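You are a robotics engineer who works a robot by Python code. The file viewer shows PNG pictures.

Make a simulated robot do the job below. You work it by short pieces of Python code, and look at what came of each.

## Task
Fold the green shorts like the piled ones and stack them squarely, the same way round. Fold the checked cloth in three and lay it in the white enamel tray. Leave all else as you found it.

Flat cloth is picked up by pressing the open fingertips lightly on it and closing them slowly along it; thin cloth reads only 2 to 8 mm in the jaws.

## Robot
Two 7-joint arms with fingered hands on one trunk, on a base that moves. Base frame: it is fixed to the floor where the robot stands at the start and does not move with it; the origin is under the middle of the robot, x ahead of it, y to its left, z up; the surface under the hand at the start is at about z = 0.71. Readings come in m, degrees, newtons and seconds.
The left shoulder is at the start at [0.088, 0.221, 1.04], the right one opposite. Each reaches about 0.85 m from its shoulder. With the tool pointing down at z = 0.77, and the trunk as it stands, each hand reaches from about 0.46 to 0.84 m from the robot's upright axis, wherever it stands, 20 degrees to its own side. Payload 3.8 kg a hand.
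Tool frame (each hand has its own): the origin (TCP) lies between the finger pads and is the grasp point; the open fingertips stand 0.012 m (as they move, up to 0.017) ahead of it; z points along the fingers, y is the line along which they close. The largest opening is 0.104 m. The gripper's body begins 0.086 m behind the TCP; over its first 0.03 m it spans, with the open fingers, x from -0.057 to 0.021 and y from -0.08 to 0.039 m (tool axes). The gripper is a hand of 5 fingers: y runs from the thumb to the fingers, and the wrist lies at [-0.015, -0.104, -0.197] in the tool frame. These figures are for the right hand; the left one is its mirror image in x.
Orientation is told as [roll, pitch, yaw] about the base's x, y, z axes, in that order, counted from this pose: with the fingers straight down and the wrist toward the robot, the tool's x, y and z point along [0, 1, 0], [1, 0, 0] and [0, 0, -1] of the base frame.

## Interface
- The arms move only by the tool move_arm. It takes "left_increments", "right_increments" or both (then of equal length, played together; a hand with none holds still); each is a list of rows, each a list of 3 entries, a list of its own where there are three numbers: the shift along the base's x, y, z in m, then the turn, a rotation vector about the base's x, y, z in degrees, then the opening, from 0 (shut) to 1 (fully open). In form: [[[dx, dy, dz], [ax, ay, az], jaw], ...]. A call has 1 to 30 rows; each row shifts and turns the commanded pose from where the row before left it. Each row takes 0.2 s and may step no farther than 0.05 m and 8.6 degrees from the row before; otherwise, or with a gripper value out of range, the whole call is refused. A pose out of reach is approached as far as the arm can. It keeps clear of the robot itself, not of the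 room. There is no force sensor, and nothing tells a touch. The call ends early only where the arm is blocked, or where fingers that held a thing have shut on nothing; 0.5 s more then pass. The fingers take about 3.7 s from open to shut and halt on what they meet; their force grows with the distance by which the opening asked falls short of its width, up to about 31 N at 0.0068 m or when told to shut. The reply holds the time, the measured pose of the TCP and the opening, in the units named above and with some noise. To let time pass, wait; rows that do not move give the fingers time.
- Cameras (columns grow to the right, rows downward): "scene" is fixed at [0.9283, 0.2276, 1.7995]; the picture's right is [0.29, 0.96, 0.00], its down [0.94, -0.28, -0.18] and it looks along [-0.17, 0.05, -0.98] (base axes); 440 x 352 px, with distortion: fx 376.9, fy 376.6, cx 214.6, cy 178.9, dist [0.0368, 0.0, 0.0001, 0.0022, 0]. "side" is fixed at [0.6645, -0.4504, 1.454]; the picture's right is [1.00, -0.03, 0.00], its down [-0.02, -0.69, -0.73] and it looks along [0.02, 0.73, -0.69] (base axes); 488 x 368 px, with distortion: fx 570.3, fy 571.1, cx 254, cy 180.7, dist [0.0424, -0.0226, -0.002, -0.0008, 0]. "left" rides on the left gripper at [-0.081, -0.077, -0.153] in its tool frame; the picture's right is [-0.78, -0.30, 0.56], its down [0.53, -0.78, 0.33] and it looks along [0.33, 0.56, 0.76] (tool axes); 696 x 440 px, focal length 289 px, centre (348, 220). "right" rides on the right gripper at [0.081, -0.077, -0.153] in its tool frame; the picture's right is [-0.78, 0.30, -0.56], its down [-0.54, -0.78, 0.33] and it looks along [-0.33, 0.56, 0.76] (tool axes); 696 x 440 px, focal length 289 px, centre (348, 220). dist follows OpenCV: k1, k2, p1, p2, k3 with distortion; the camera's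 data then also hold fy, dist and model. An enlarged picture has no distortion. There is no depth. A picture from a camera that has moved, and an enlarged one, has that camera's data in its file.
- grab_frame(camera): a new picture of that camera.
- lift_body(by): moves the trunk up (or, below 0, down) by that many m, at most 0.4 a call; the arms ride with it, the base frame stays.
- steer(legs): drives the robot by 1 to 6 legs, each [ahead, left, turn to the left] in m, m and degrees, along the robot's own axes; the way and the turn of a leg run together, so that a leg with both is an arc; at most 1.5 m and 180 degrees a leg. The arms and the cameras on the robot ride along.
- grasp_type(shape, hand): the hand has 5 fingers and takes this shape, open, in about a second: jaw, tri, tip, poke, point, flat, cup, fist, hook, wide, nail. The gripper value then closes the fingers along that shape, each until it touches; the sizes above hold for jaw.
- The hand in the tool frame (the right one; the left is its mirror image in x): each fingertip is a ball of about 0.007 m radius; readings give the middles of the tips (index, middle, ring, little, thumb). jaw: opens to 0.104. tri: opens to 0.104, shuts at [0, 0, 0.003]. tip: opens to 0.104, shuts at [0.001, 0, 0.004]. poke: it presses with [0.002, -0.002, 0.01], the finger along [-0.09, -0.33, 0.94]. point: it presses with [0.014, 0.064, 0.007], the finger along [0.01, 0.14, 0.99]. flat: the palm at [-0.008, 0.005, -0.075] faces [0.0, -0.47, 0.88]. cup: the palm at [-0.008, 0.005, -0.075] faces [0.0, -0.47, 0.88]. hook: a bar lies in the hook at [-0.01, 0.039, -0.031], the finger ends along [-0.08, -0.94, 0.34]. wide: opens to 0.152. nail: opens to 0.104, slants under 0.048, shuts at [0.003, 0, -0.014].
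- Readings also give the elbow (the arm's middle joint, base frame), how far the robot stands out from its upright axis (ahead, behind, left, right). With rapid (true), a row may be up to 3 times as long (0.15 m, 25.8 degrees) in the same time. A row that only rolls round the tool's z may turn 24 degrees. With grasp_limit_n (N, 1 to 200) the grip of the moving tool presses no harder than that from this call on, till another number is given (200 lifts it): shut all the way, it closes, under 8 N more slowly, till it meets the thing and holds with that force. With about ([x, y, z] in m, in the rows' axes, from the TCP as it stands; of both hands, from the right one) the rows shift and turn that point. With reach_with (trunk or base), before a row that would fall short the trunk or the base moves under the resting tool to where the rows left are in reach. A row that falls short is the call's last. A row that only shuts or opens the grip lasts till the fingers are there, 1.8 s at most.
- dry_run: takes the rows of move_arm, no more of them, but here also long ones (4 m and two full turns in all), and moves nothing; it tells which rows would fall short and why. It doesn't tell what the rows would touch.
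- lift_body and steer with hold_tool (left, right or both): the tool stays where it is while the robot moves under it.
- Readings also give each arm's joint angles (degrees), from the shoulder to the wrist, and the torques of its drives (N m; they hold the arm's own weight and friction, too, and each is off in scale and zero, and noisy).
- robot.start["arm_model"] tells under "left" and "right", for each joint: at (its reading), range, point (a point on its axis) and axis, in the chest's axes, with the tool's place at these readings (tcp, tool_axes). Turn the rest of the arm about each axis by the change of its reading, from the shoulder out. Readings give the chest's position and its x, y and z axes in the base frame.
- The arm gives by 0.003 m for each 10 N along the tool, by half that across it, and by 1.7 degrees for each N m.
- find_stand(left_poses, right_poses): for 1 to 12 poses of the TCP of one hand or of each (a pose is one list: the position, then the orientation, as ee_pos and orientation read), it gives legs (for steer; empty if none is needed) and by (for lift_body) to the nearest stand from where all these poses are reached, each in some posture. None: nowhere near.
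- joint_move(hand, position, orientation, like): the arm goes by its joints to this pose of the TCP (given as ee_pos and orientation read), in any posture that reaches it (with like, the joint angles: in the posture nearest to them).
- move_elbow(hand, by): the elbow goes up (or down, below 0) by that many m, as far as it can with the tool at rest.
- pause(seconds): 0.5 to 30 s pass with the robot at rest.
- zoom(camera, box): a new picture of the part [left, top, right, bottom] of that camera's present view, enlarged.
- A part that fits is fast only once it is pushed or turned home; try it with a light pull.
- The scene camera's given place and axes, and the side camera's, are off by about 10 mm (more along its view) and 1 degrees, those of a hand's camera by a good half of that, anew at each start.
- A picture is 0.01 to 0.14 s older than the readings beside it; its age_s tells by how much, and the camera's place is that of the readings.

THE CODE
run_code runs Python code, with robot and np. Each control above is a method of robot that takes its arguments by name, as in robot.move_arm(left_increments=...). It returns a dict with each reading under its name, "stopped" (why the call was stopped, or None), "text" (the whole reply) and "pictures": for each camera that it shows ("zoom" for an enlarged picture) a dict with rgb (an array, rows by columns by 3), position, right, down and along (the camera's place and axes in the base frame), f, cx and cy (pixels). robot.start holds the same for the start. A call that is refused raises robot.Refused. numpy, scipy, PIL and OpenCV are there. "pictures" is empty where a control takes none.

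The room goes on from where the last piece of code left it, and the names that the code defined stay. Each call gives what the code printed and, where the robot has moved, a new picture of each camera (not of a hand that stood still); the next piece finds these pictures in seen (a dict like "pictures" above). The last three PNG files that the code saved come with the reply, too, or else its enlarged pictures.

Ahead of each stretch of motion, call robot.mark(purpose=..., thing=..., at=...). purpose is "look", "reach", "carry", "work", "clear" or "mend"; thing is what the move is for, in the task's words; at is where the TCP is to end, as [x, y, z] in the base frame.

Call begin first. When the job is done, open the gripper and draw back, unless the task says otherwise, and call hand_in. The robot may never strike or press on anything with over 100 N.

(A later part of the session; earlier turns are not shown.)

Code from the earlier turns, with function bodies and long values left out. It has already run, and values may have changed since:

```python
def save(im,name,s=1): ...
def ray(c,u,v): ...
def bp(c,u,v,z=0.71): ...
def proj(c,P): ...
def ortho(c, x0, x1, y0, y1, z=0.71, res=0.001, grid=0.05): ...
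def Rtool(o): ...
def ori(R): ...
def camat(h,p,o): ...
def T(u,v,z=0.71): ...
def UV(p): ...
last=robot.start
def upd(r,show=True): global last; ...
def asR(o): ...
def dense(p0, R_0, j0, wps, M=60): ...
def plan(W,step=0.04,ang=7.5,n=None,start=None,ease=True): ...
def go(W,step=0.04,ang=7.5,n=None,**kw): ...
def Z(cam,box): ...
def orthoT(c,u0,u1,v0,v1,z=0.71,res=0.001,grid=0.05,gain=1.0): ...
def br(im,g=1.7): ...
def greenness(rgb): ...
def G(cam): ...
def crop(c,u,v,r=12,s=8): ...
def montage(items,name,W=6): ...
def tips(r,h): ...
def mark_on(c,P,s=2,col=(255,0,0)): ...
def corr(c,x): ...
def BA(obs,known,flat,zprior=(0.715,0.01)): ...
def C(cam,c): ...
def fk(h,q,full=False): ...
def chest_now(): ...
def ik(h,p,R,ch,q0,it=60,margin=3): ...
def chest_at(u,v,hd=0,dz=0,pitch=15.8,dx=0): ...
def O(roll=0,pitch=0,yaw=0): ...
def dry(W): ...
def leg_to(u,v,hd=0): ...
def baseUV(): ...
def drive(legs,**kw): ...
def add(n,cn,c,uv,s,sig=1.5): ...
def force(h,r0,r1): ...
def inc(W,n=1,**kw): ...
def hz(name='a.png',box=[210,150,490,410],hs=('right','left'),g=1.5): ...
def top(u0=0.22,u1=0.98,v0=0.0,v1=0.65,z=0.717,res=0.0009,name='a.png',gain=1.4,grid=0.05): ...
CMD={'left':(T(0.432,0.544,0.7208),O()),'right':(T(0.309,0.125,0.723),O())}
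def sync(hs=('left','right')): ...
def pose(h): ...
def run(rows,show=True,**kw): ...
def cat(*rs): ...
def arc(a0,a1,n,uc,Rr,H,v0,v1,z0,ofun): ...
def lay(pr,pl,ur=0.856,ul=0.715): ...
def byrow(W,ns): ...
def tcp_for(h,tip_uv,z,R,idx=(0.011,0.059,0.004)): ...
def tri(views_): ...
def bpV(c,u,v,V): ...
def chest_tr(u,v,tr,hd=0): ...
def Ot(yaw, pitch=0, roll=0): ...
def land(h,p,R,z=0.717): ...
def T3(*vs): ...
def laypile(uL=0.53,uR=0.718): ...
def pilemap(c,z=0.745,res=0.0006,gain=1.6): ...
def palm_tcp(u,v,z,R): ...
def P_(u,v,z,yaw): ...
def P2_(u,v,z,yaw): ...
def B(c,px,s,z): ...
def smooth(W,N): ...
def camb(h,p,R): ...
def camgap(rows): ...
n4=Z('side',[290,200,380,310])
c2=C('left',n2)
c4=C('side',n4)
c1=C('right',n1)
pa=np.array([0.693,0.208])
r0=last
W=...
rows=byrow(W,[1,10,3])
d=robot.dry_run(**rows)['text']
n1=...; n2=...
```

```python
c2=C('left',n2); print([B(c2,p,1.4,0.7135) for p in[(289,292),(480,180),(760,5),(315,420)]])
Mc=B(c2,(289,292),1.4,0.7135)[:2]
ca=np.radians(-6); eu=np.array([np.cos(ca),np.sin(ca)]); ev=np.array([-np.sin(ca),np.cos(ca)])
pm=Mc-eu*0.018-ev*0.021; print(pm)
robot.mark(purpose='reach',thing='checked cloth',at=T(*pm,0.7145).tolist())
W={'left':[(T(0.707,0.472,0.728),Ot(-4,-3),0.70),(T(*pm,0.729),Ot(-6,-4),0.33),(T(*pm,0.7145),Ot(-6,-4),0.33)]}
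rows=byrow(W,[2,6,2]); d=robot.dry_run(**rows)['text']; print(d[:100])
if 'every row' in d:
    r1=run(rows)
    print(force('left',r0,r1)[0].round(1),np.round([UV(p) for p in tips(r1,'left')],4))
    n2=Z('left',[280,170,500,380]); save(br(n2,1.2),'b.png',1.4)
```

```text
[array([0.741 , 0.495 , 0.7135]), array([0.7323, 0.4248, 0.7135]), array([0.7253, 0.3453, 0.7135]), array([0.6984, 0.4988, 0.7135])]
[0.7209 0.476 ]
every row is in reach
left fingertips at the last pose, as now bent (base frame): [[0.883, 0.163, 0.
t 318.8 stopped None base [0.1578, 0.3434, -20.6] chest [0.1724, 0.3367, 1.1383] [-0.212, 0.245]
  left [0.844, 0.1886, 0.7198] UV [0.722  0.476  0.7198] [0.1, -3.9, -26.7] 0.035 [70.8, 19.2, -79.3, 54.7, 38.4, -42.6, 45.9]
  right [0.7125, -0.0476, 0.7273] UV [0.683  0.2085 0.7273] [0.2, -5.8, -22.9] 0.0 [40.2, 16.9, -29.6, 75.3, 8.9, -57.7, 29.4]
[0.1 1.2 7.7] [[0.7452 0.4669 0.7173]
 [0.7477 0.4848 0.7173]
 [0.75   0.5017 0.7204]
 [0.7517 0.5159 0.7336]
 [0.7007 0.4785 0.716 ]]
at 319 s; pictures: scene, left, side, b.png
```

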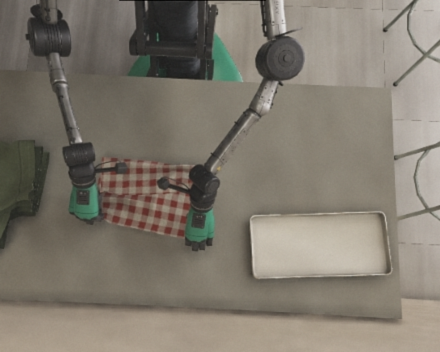

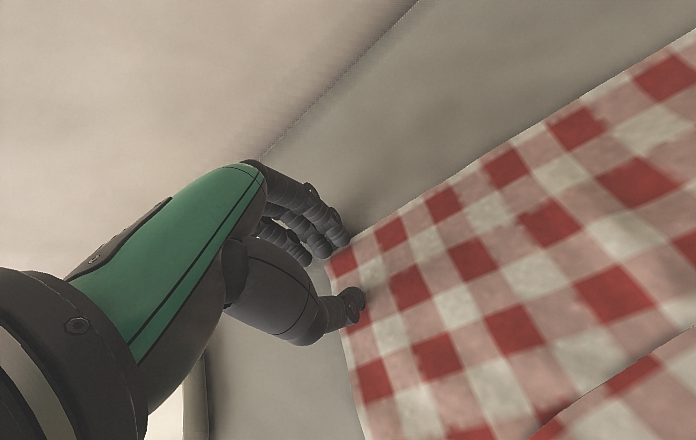

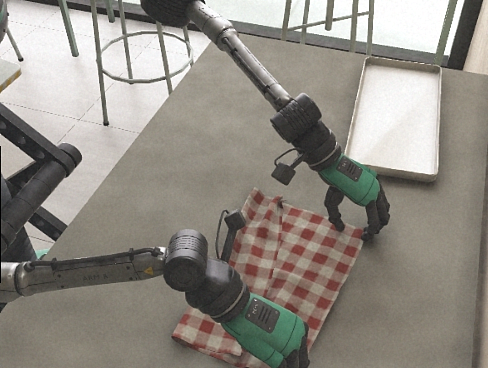

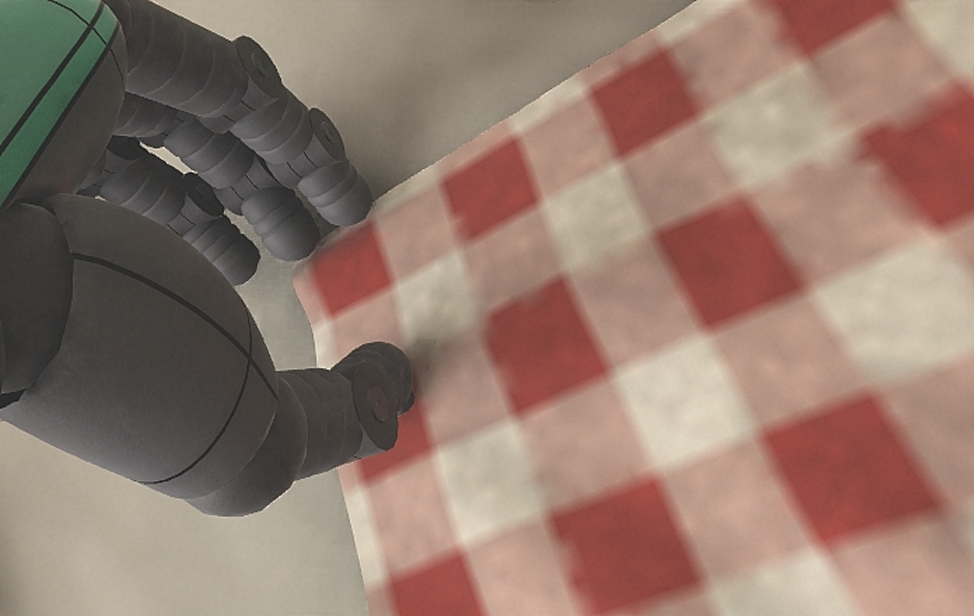

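```python
r2=run(byrow({'left':[(T(pm[0]-0.002,pm[1],0.714),Ot(-6,-6.5),0.0)]},[9]))
print(force('left',r0,r2)[0].round(1),np.round([UV(p) for p in tips(r2,'left')],4))
robot.mark(purpose='work',thing='checked cloth',at=T(0.712,0.478,0.748).tolist())
r3=run(byrow({'left':[(T(0.712,0.478,0.748),Ot(-6,-9),0)],'right':[(T(0.687,0.207,0.752),Ot(-3,-9),0)]},[3]))
n1=Z('right',[200,160,440,420]); save(br(n1,1.4),'a.png',1.3)
n2=Z('left',[280,170,520,400]); save(br(n2,1.2),'b.png',1.3)
sc=top(0.45,0.8,0.1,0.6,0.716,0.0005,'c.png',1.3)
```

```text
t 321.1 stopped None base [0.1578, 0.3434, -20.6] chest [0.1722, 0.3371, 1.1382] [-0.212, 0.245]
  left [0.8422, 0.19, 0.7189] UV [0.7198 0.4767 0.7189] [-0.2, -6.8, -26.8] 0.0 [69.3, 21.3, -79.2, 58.5, 33.1, -41.0, 50.5]
  right [0.7124, -0.0474, 0.7274] UV [0.6828 0.2087 0.7274] [0.2, -5.8, -22.9] 0.0 [40.2, 16.9, -29.6, 75.3, 9.0, -57.7, 29.4]
[1.6 0.4 6.3] [[0.7284 0.4697 0.7149]
 [0.7264 0.4873 0.7156]
 [0.7228 0.5042 0.7189]
 [0.7249 0.5191 0.7306]
 [0.7195 0.477  0.7181]]
t 322.3 stopped None base [0.1578, 0.3434, -20.6] chest [0.1733, 0.3366, 1.1382] [-0.212, 0.245]
  left [0.8357, 0.1949, 0.7476] UV [0.712  0.479  0.7476] [-0.1, -9.1, -26.8] 0.0 [69.3, 26.4, -77.8, 68.6, 29.3, -44.9, 54.2]
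  right [0.7163, -0.0507, 0.7529] UV [0.6876 0.207  0.7529] [0.2, -8.9, -23.6] 0.0 [39.7, 17.7, -28.8, 79.7, 7.0, -58.9, 30.9]
at 323 s; pictures: scene, right, left, side, a.png, b.png, c.png
```

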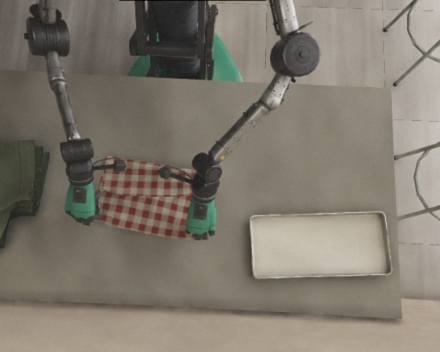

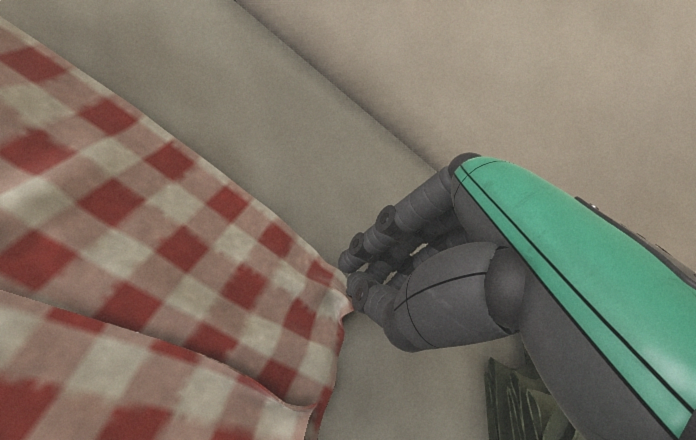

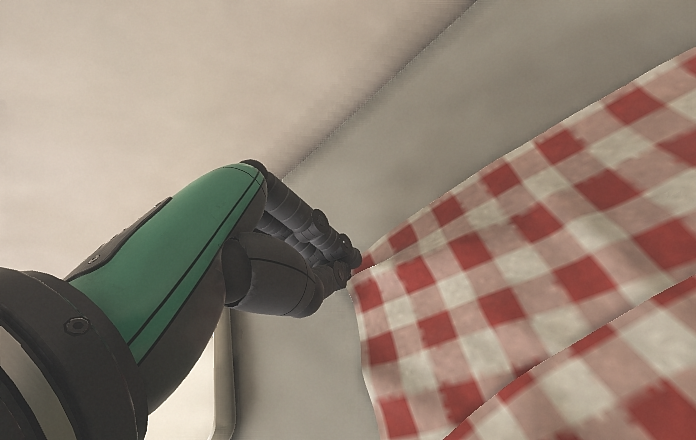

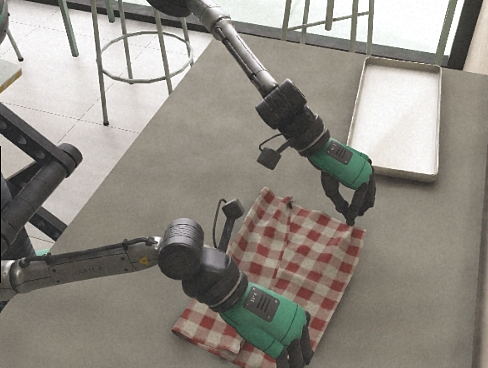

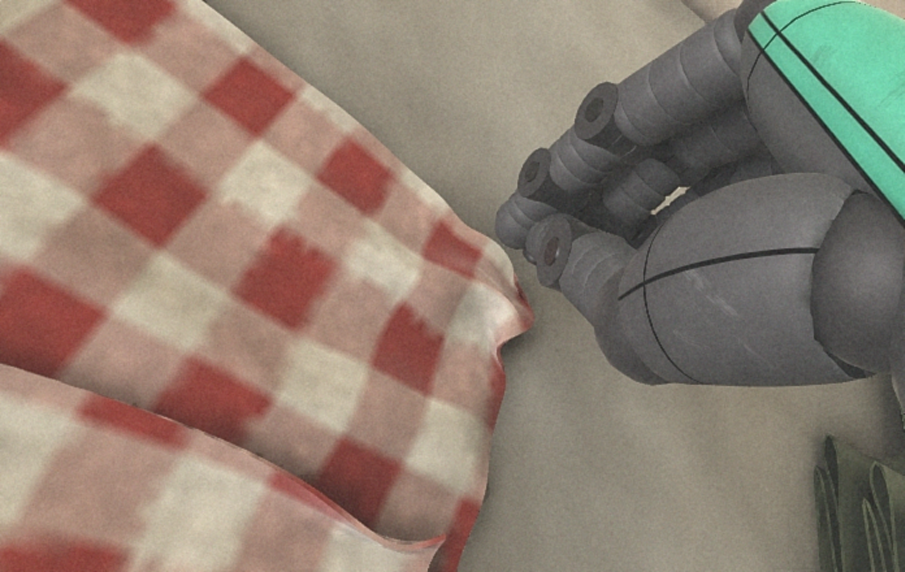

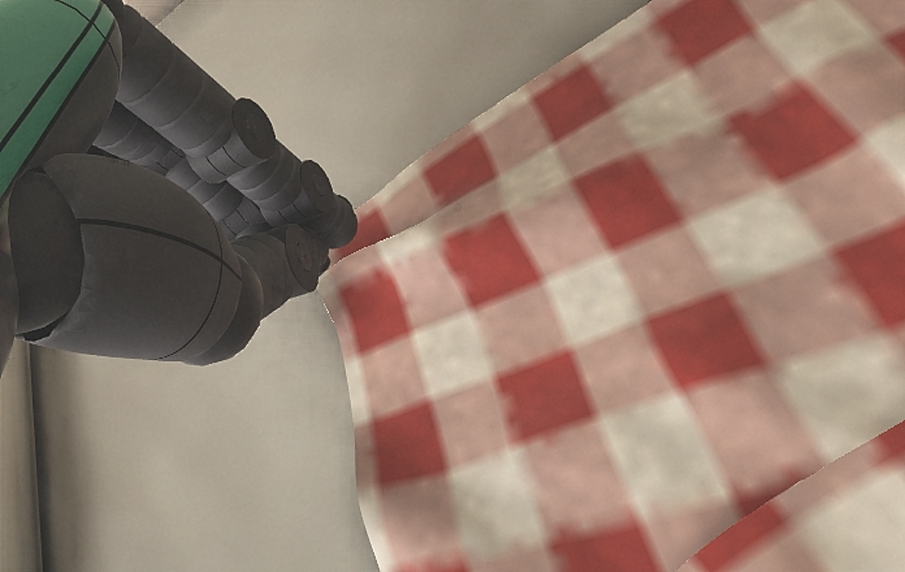

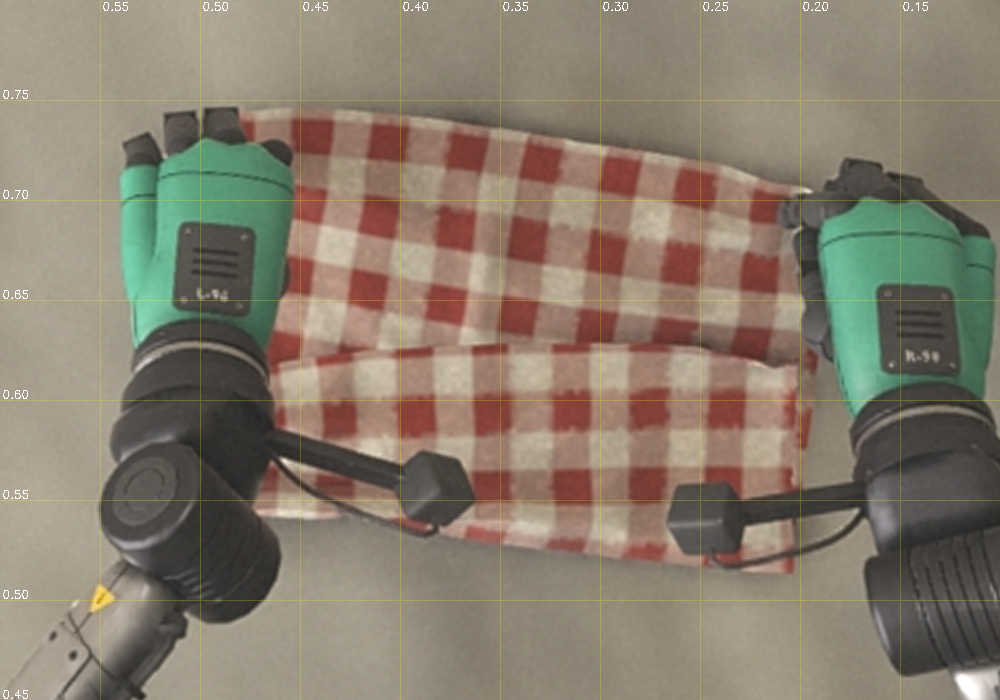

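```python
robot.mark(purpose='mend',thing='checked cloth',at=T(0.718,0.476,0.748).tolist())
r3=run(byrow({'left':[(T(0.718,0.476,0.748),Ot(-6,-3),0.40)],'right':[(T(0.68,0.212,0.75),Ot(-3,-3),0.40)]},[6]))
n1=Z('right',[240,190,420,370]); save(br(n1,1.4),'a.png',1.5)
n2=Z('left',[290,190,470,370]); save(br(n2,1.2),'b.png',1.5)
n3=Z('side',[300,195,390,275]); save(br(n3,1.1),'c.png',2)
```

```text
t 325.4 stopped None base [0.1578, 0.3434, -20.6] chest [0.1735, 0.3364, 1.1378] [-0.212, 0.245]
  left [0.84, 0.19, 0.7476] UV [0.7178 0.4759 0.7476] [0.1, -3.0, -26.9] 0.0415 [73.2, 22.2, -79.3, 60.7, 40.7, -47.1, 45.8]
  right [0.7108, -0.0428, 0.7514] UV [0.6797 0.2124 0.7514] [0.0, -3.2, -23.9] 0.0395 [42.1, 16.4, -28.8, 77.9, 10.0, -64.9, 29.1]
at 325 s; pictures: scene, right, left, side, a.png, b.png, c.png
```

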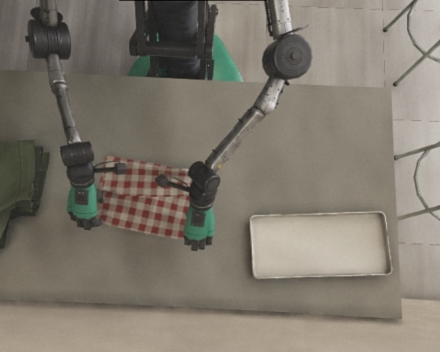

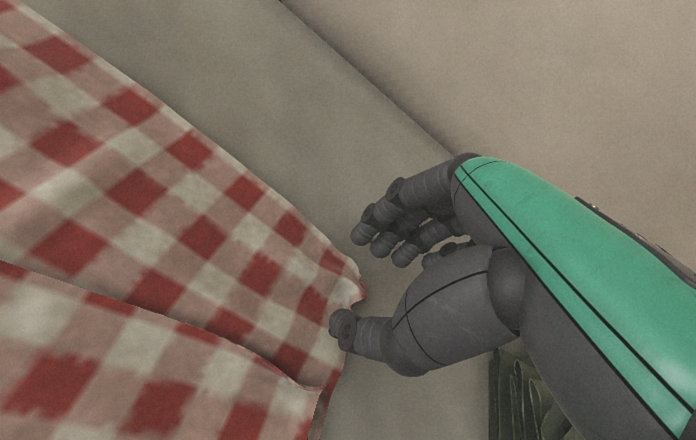

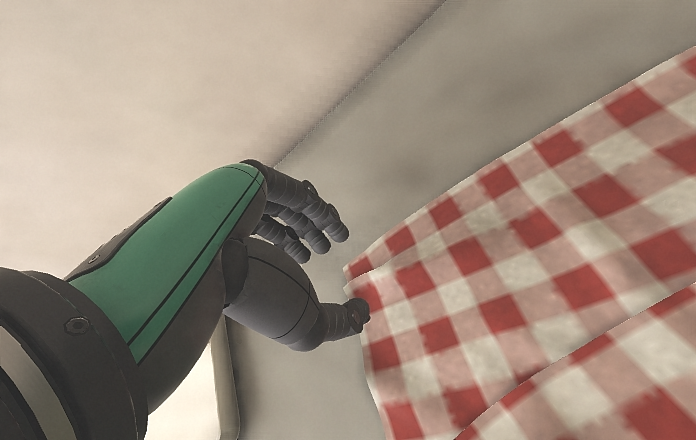

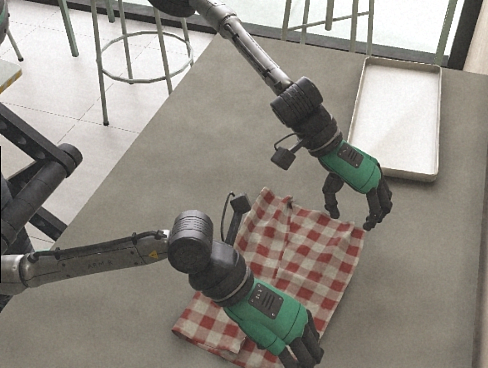

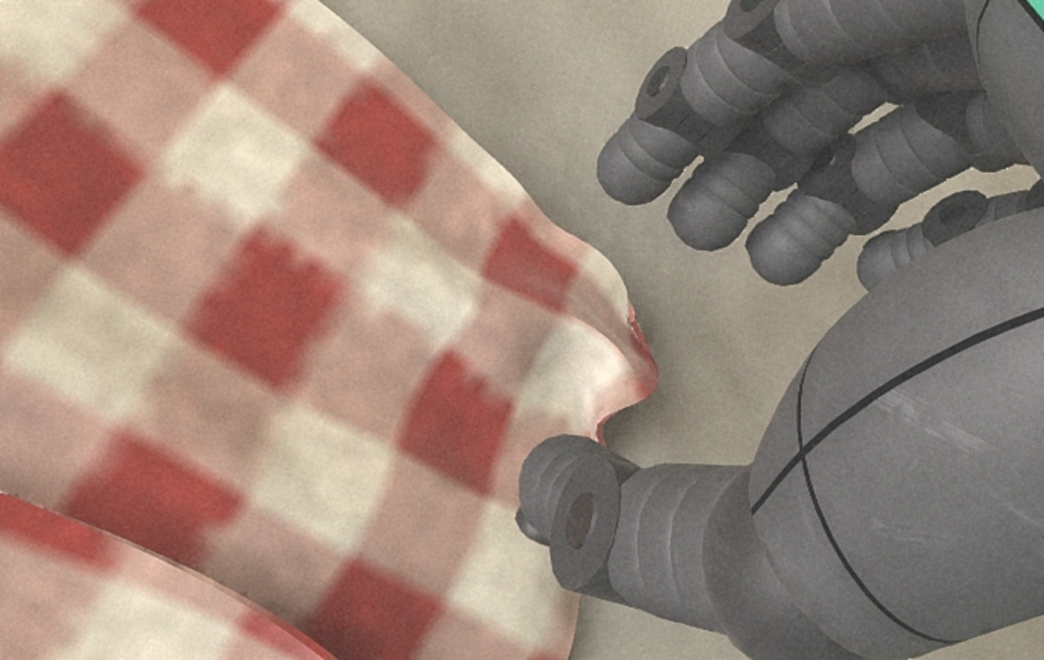

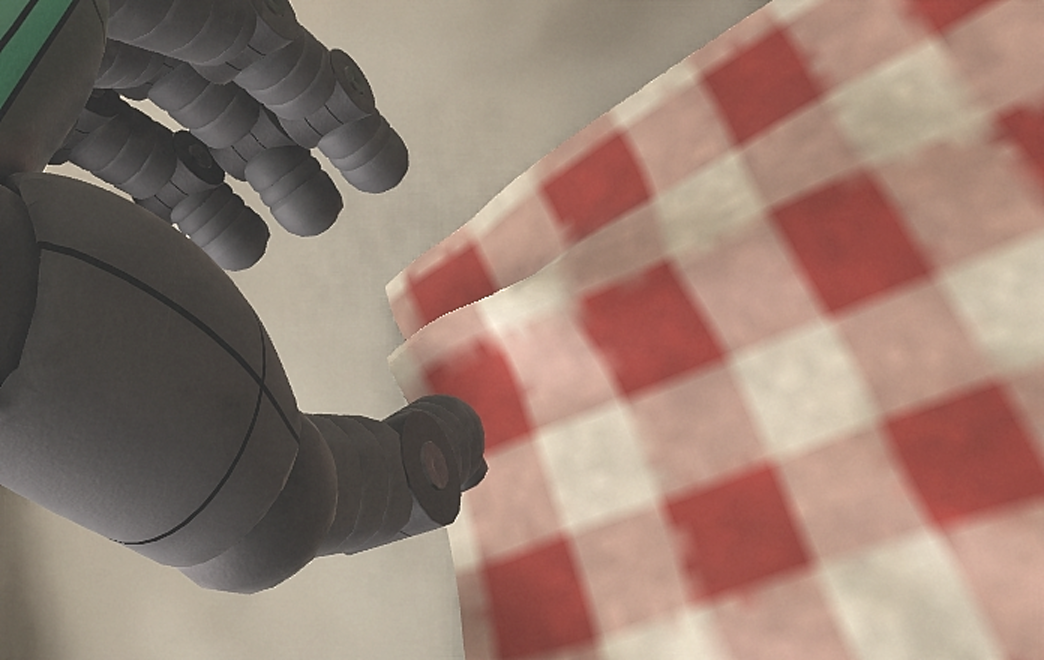

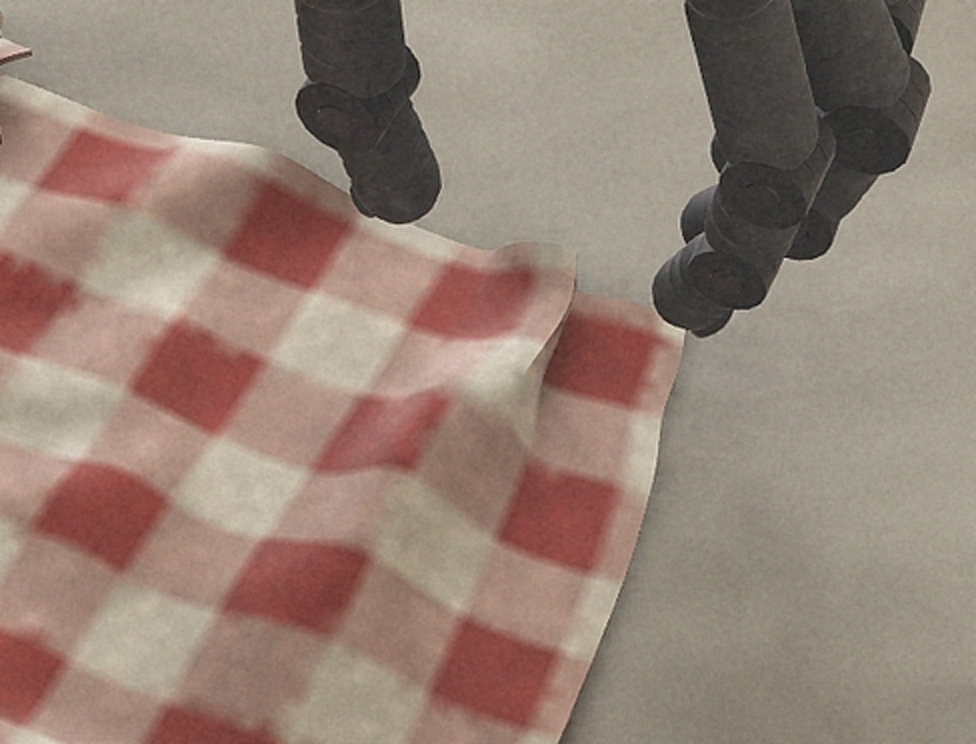

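```python
c1=C('right',n1); c2=C('left',n2)
Ml=[B(c2,p,1.5,0.7135) for p in[(385,290),(530,168),(770,3),(455,560)]]; print(Ml)
Ar=[B(c1,p,1.5,0.716) for p in[(325,3),(490,165),(590,245),(635,315),(600,440),(578,620)]]; print(Ar)
```

```text
[array([0.7426, 0.4919, 0.7135]), array([0.7449, 0.4494, 0.7135]), array([0.7415, 0.3911, 0.7135]), array([0.6848, 0.5001, 0.7135])]
[array([0.7287, 0.2713, 0.716 ]), array([0.715 , 0.2286, 0.716 ]), array([0.71  , 0.2021, 0.716 ]), array([0.7006, 0.1879, 0.716 ]), array([0.6734, 0.1896, 0.716 ]), array([0.6423, 0.1861, 0.716 ])]
at 325 s; pictures: none, as the robot has not moved
```

```python
pm=np.array([0.712,0.472]); pa=np.array([0.680,0.2145])
robot.mark(purpose='reach',thing='checked cloth',at=T(*pm,0.713).tolist())
r0=last
W={'left':[(T(*pm,0.728),Ot(-4,-2),0.35),(T(*pm,0.713),Ot(-4,-2),0.35)],
   'right':[(T(*pa,0.733),Ot(-4,-2),0.37),(T(*pa,0.719),Ot(-4,-2),0.37)]}
r1=run(byrow(W,[2,2]))
for h in('left','right'): print(h,force(h,r0,r1)[0].round(1),np.round(r1[h+'_fingertips'],4))
n2=Z('left',[280,170,500,380]); save(br(n2,1.2),'b.png',1.4)
n1=Z('right',[240,170,440,390]); save(br(n1,1.4),'a.png',1.3)
```

```text
t 326.6 stopped None base [0.1577, 0.3434, -20.6] chest [0.171, 0.3375, 1.1382] [-0.212, 0.245]
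  left [0.8329, 0.1883, 0.7198] UV [0.7117 0.4718 0.7198] [-0.2, -2.0, -25.0] 0.0372 [70.8, 19.2, -79.3, 56.1, 38.8, -45.7, 47.8]
  right [0.7113, -0.0398, 0.726] UV [0.6791 0.2154 0.726 ] [0.0, -2.3, -24.7] 0.0385 [42.1, 14.7, -29.5, 73.0, 8.6, -61.8, 30.0]
left [-0.1  0.6  9.5] [[-0.0062  0.0258  0.0039]
 [ 0.0102  0.0262  0.0037]
 [ 0.0282  0.0262 -0.0003]
 [ 0.0429  0.0282 -0.012 ]
 [ 0.0022 -0.0247  0.0019]]
right [-0.4 -0.6  6.5] [[ 0.0066  0.0275  0.0038]
 [-0.0108  0.0254  0.0039]
 [-0.027   0.0268  0.0001]
 [-0.0433  0.0301 -0.0119]
 [-0.0008 -0.0259  0.0033]]
at 327 s; pictures: scene, right, left, side, b.png, a.png
```

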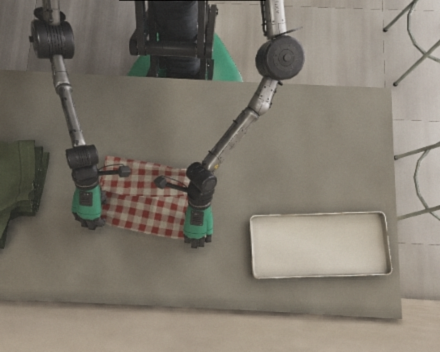

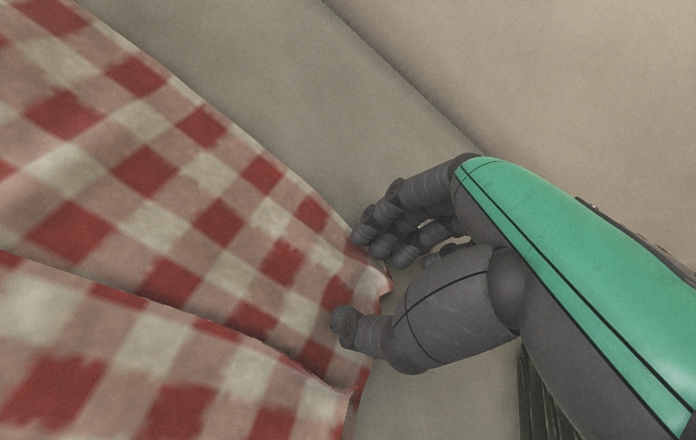

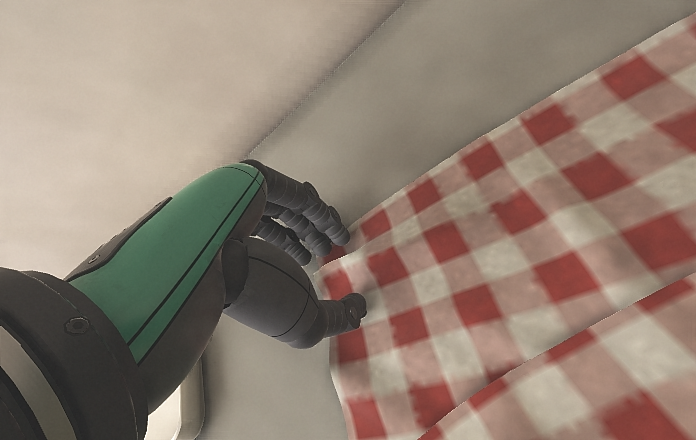

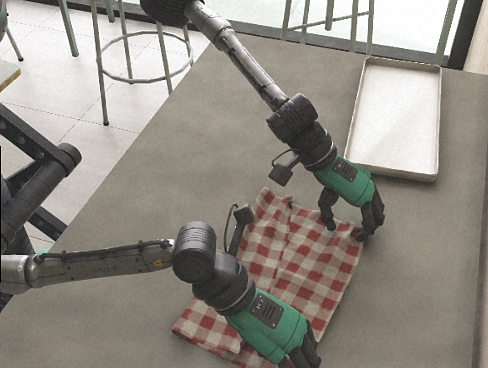

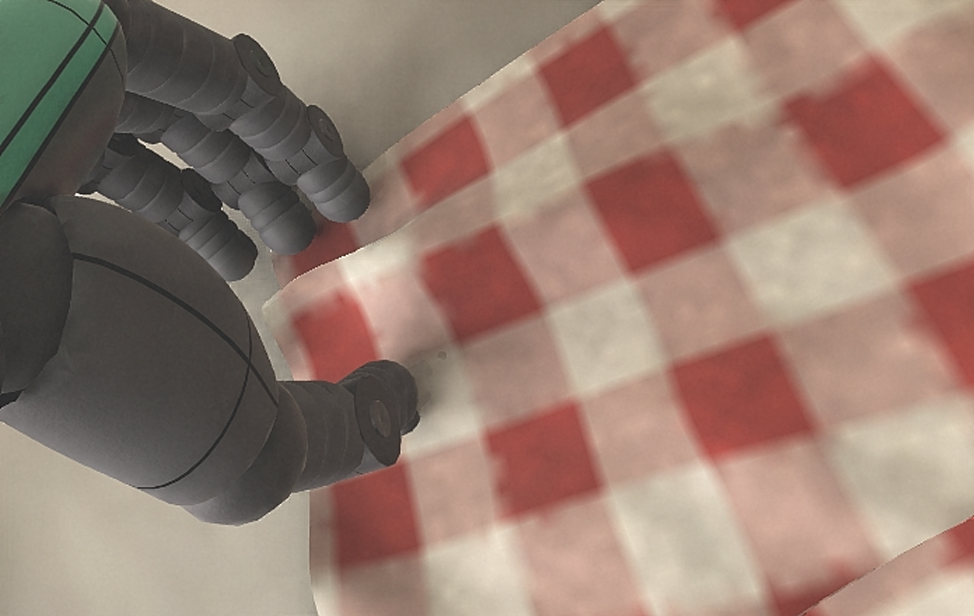

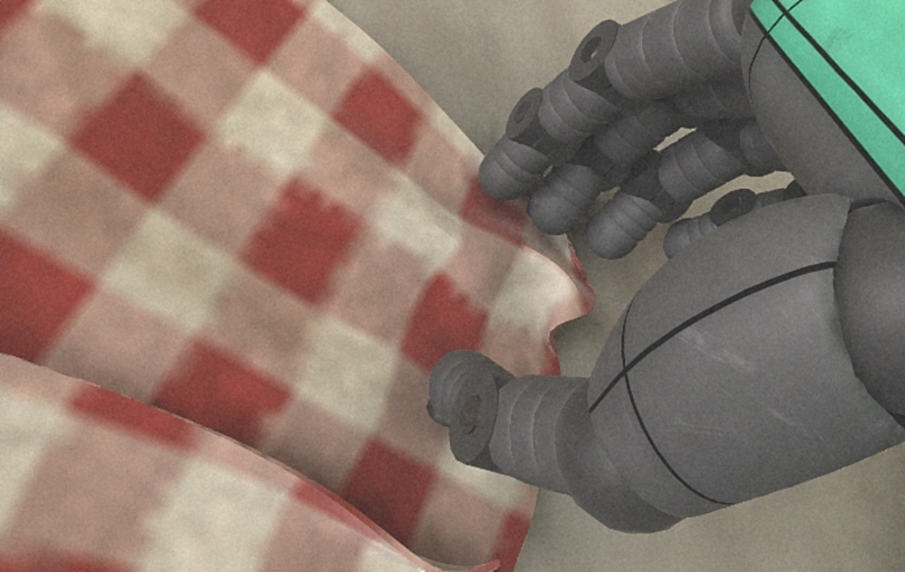

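```python
r2=run(byrow({'left':[(T(*pm,0.7135),Ot(-4,-4),0.0)],'right':[(T(*pa,0.719),Ot(-4,-4),0.0)]},[10]))
for h in('left','right'): print(h,force(h,r0,r2)[0].round(1),np.round(r2[h+'_fingertips'],4))
n1=Z('right',[240,170,440,390]); save(br(n1,1.4),'a.png',1.3)
n2=Z('left',[280,170,500,380]); save(br(n2,1.2),'b.png',1.4)
```

```text
t 329.1 stopped None base [0.1578, 0.3434, -20.6] chest [0.1714, 0.3371, 1.1379] [-0.212, 0.245]
  left [0.8324, 0.1854, 0.7181] UV [0.7123 0.4689 0.7181] [-0.4, -4.6, -25.0] 0.0055 [69.8, 20.3, -79.5, 58.5, 34.3, -44.3, 51.7]
  right [0.7115, -0.0396, 0.7246] UV [0.6792 0.2156 0.7246] [0.1, -4.4, -24.7] 0.0047 [40.6, 15.1, -29.6, 74.6, 6.9, -60.0, 31.2]
left [-1.2 -2.8  7.3] [[-0.0053  0.0096  0.0036]
 [ 0.0113  0.0095  0.0034]
 [ 0.0279  0.006  -0.0007]
 [ 0.0429  0.0062 -0.0128]
 [ 0.0008  0.0023 -0.0015]]
right [0.7 0.5 4.8] [[ 0.0067  0.0083  0.003 ]
 [-0.0115  0.011   0.0041]
 [-0.0267  0.0044  0.0002]
 [-0.0433  0.0068 -0.0128]
 [-0.0036  0.0032 -0.003 ]]
at 329 s; pictures: scene, right, left, side, a.png, b.png
```

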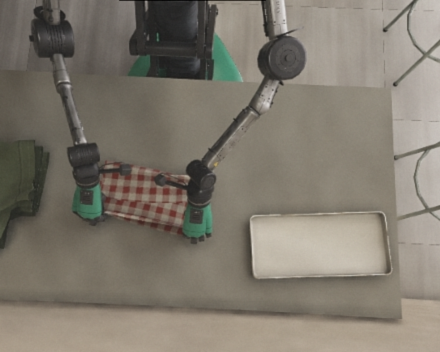

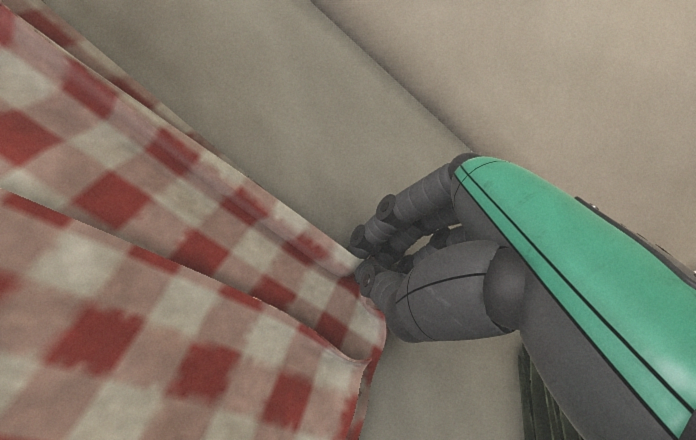

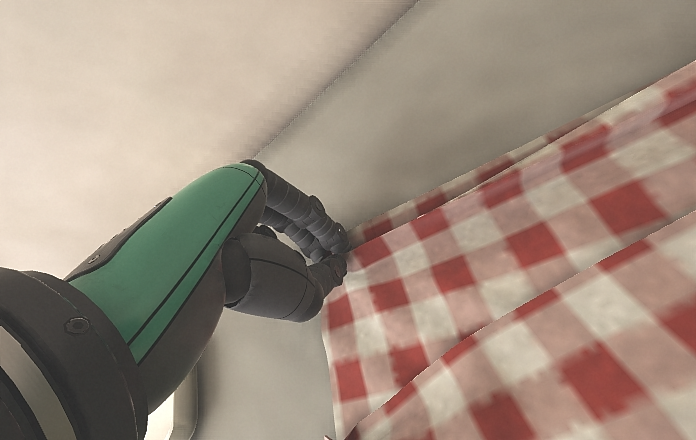

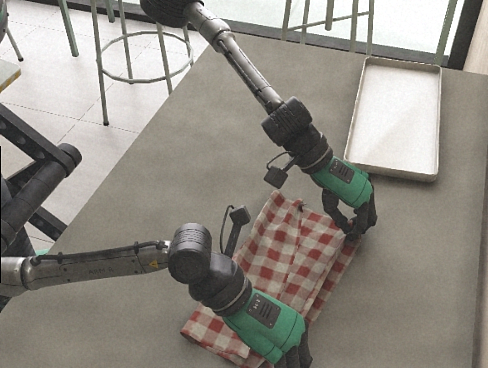

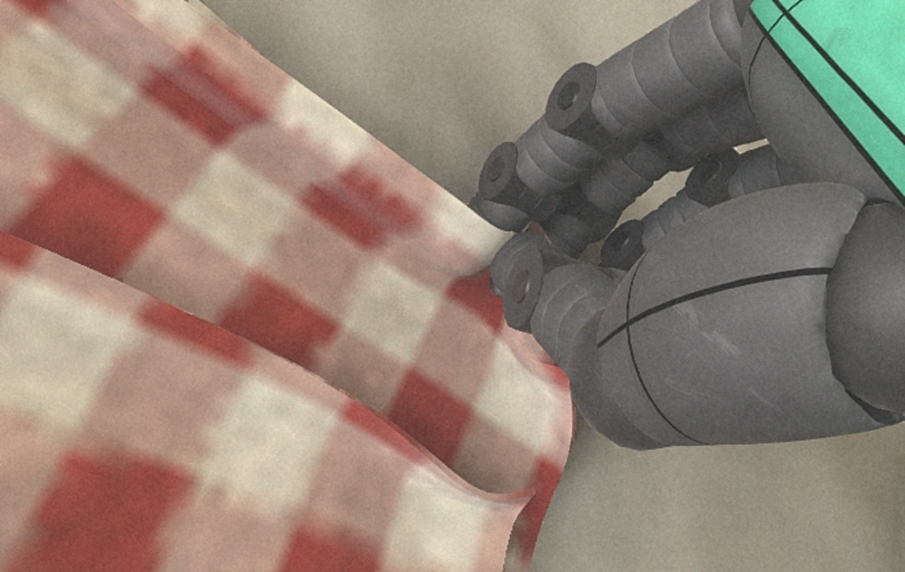

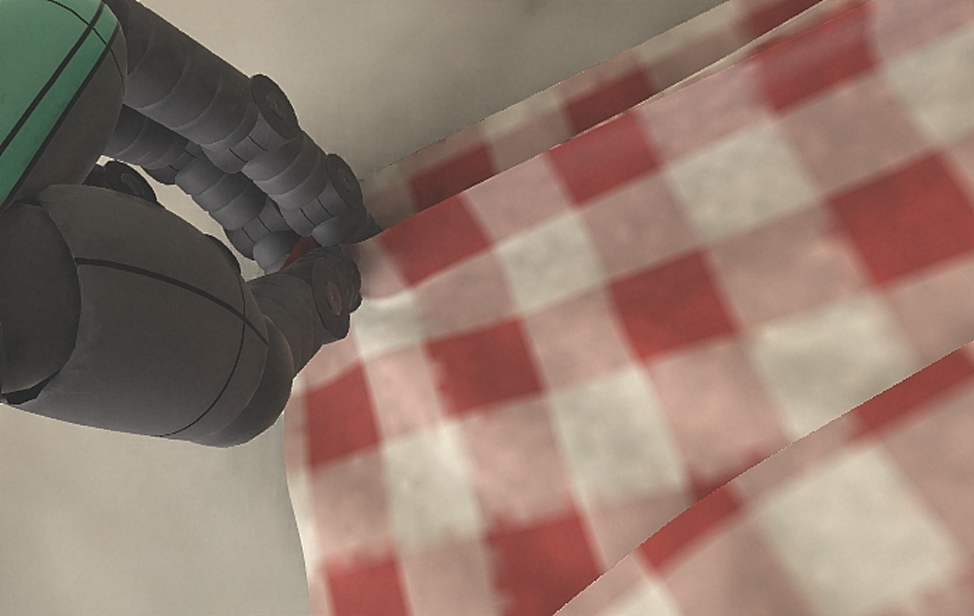

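```python
robot.mark(purpose='work',thing='checked cloth',at=T(0.672,0.475,0.752).tolist())
W={'left':[(T(0.704,0.472,0.738),Ot(-4,-8),0),(T(0.675,0.475,0.752),Ot(-5,-16),0)],
   'right':[(T(0.672,0.214,0.746),Ot(-4,-8),0),(T(0.638,0.214,0.765),Ot(-5,-16),0)]}
rows=plan(W,step=0.014); d=robot.dry_run(**rows)['text']; print(d[:60],camgap(rows))
r1=run(rows)
n3=Z('side',[160,170,390,368]); save(br(n3,1.1),'b.png',2.2)
sc=top(0.45,0.8,0.1,0.6,0.716,0.0005,'c.png',1.3)
```

```text
every row is in reach
left fingertips at the last pose, as n [0.086 0.087 0.087 0.089 0.09  0.091]
t 330.9 stopped None base [0.1578, 0.3434, -20.6] chest [0.1736, 0.3364, 1.1381] [-0.212, 0.245]
  left [0.7979, 0.2023, 0.7517] UV [0.6741 0.4725 0.7517] [0.1, -16.0, -26.0] 0.002 [65.1, 33.4, -79.6, 84.3, 12.4, -48.5, 70.5]
  right [0.6727, -0.0243, 0.7667] UV [0.6375 0.2162 0.7667] [0.3, -16.1, -25.8] 0.0003 [27.8, 21.8, -29.2, 97.8, -3.9, -60.1, 41.0]
at 331 s; pictures: scene, right, left, side, b.png, c.png
```

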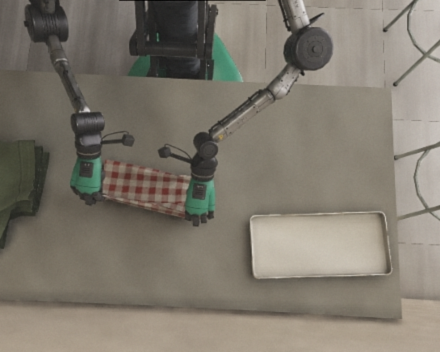

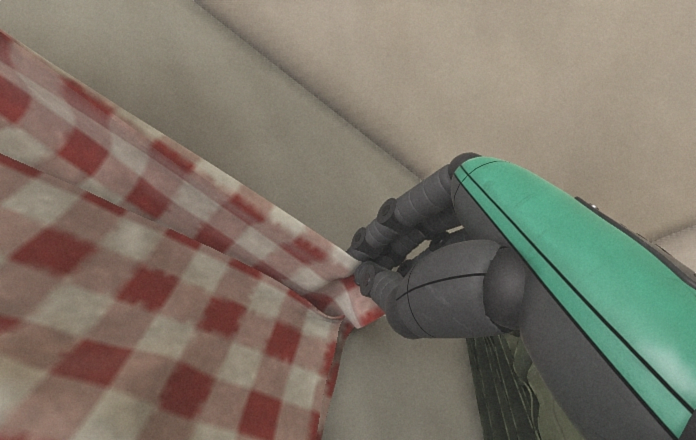

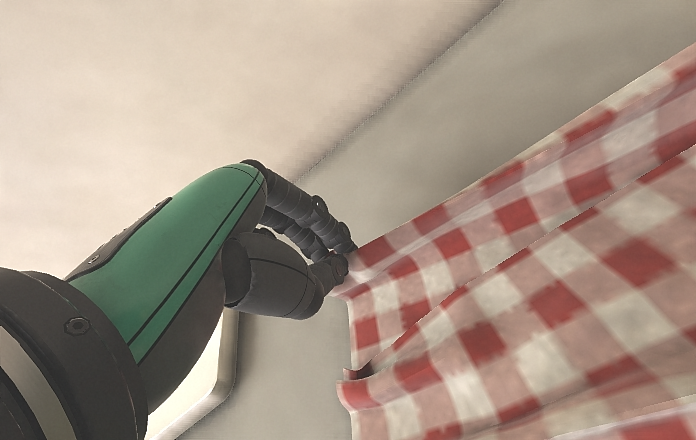

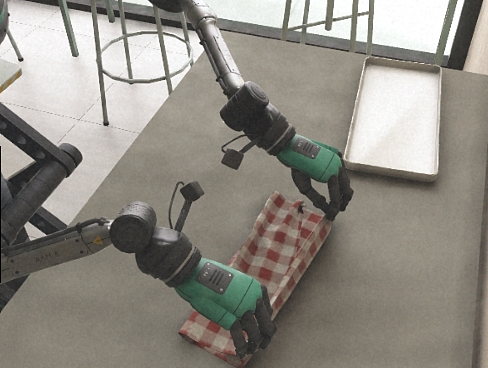

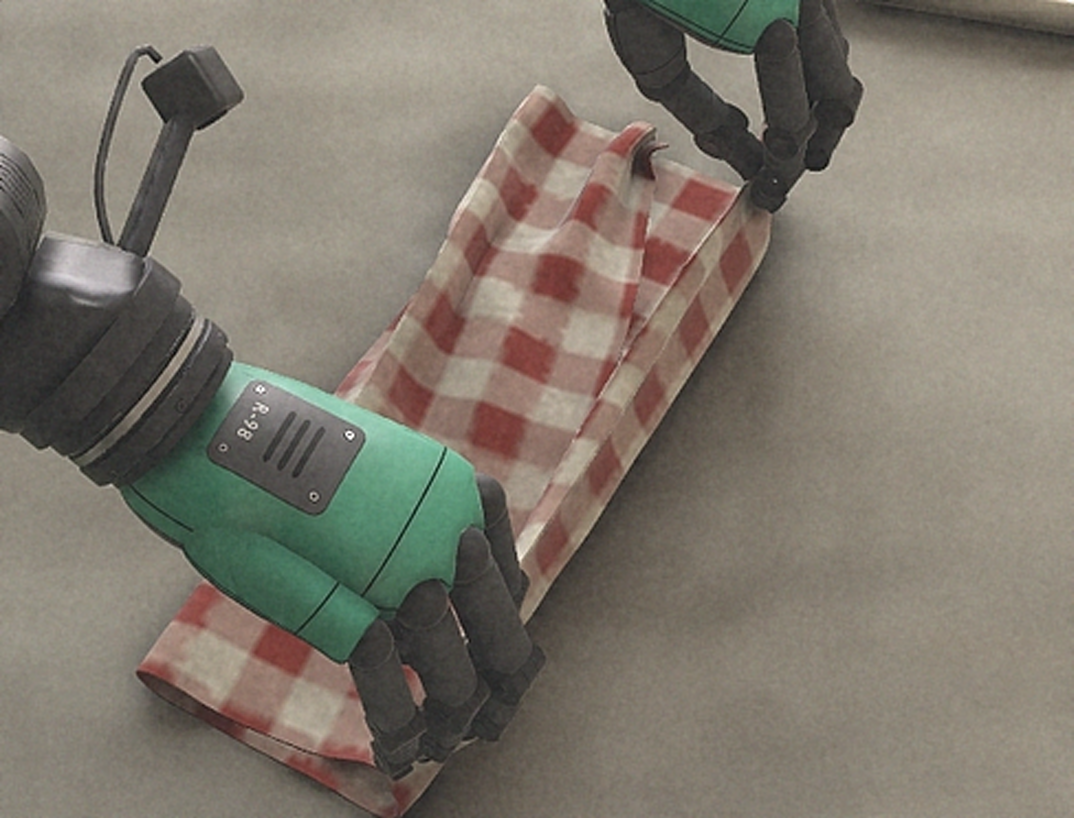

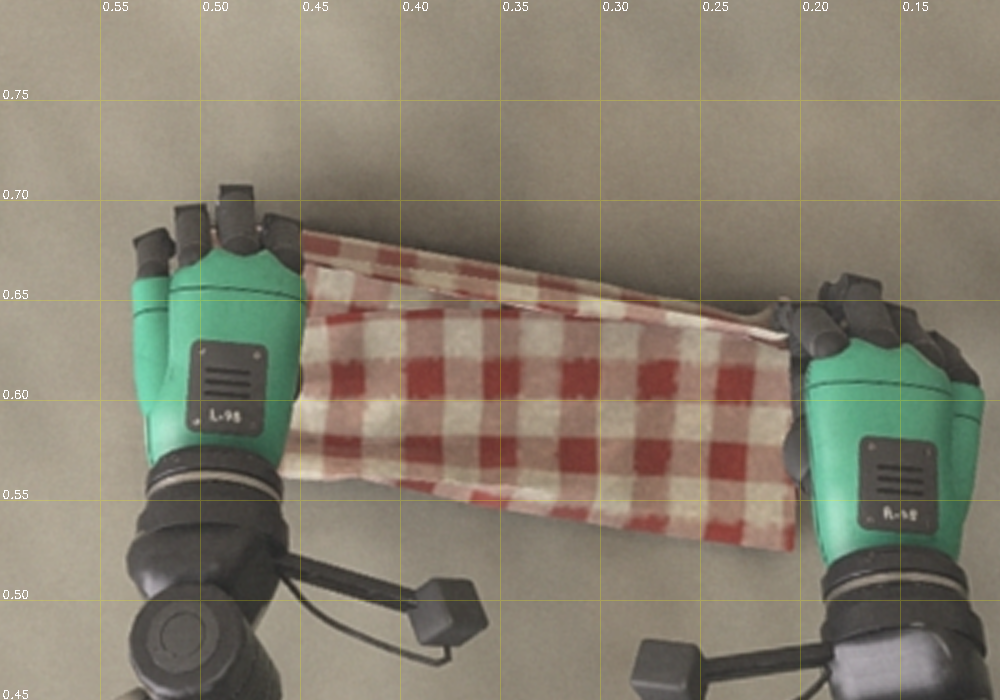

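```python
robot.mark(purpose='work',thing='checked cloth',at=T(0.640,0.479,0.738).tolist())
W={'left':[(T(0.655,0.477,0.749),Ot(-6,-17),0),(T(0.640,0.479,0.738),Ot(-7,-15),0)],
   'right':[(T(0.612,0.218,0.759),Ot(-6,-17),0),(T(0.593,0.221,0.742),Ot(-7,-15),0)]}
rows=plan(W,step=0.012); d=robot.dry_run(**rows)['text']; print(d[:60],camgap(rows))
r1=run(rows)
n3=Z('side',[160,170,390,368]); save(br(n3,1.1),'b.png',2.2)
sc=top(0.45,0.8,0.1,0.6,0.722,0.0005,'c.png',1.3)
```

```text
every row is in reach
left fingertips at the last pose, as n [0.091 0.091 0.09  0.09  0.089 0.089]
t 332.6 stopped None base [0.1578, 0.3434, -20.6] chest [0.1736, 0.3364, 1.1381] [-0.212, 0.245]
  left [0.7678, 0.2193, 0.7372] UV [0.6399 0.4777 0.7372] [-0.3, -15.2, -27.5] 0.002 [61.6, 37.9, -79.7, 91.3, 10.1, -48.9, 71.9]
  right [0.6338, -0.0023, 0.7442] UV [0.5933 0.2229 0.7442] [0.1, -15.2, -27.7] 0.0 [20.1, 22.1, -29.6, 104.1, -9.9, -62.2, 45.3]
at 333 s; pictures: scene, right, left, side, b.png, c.png
```

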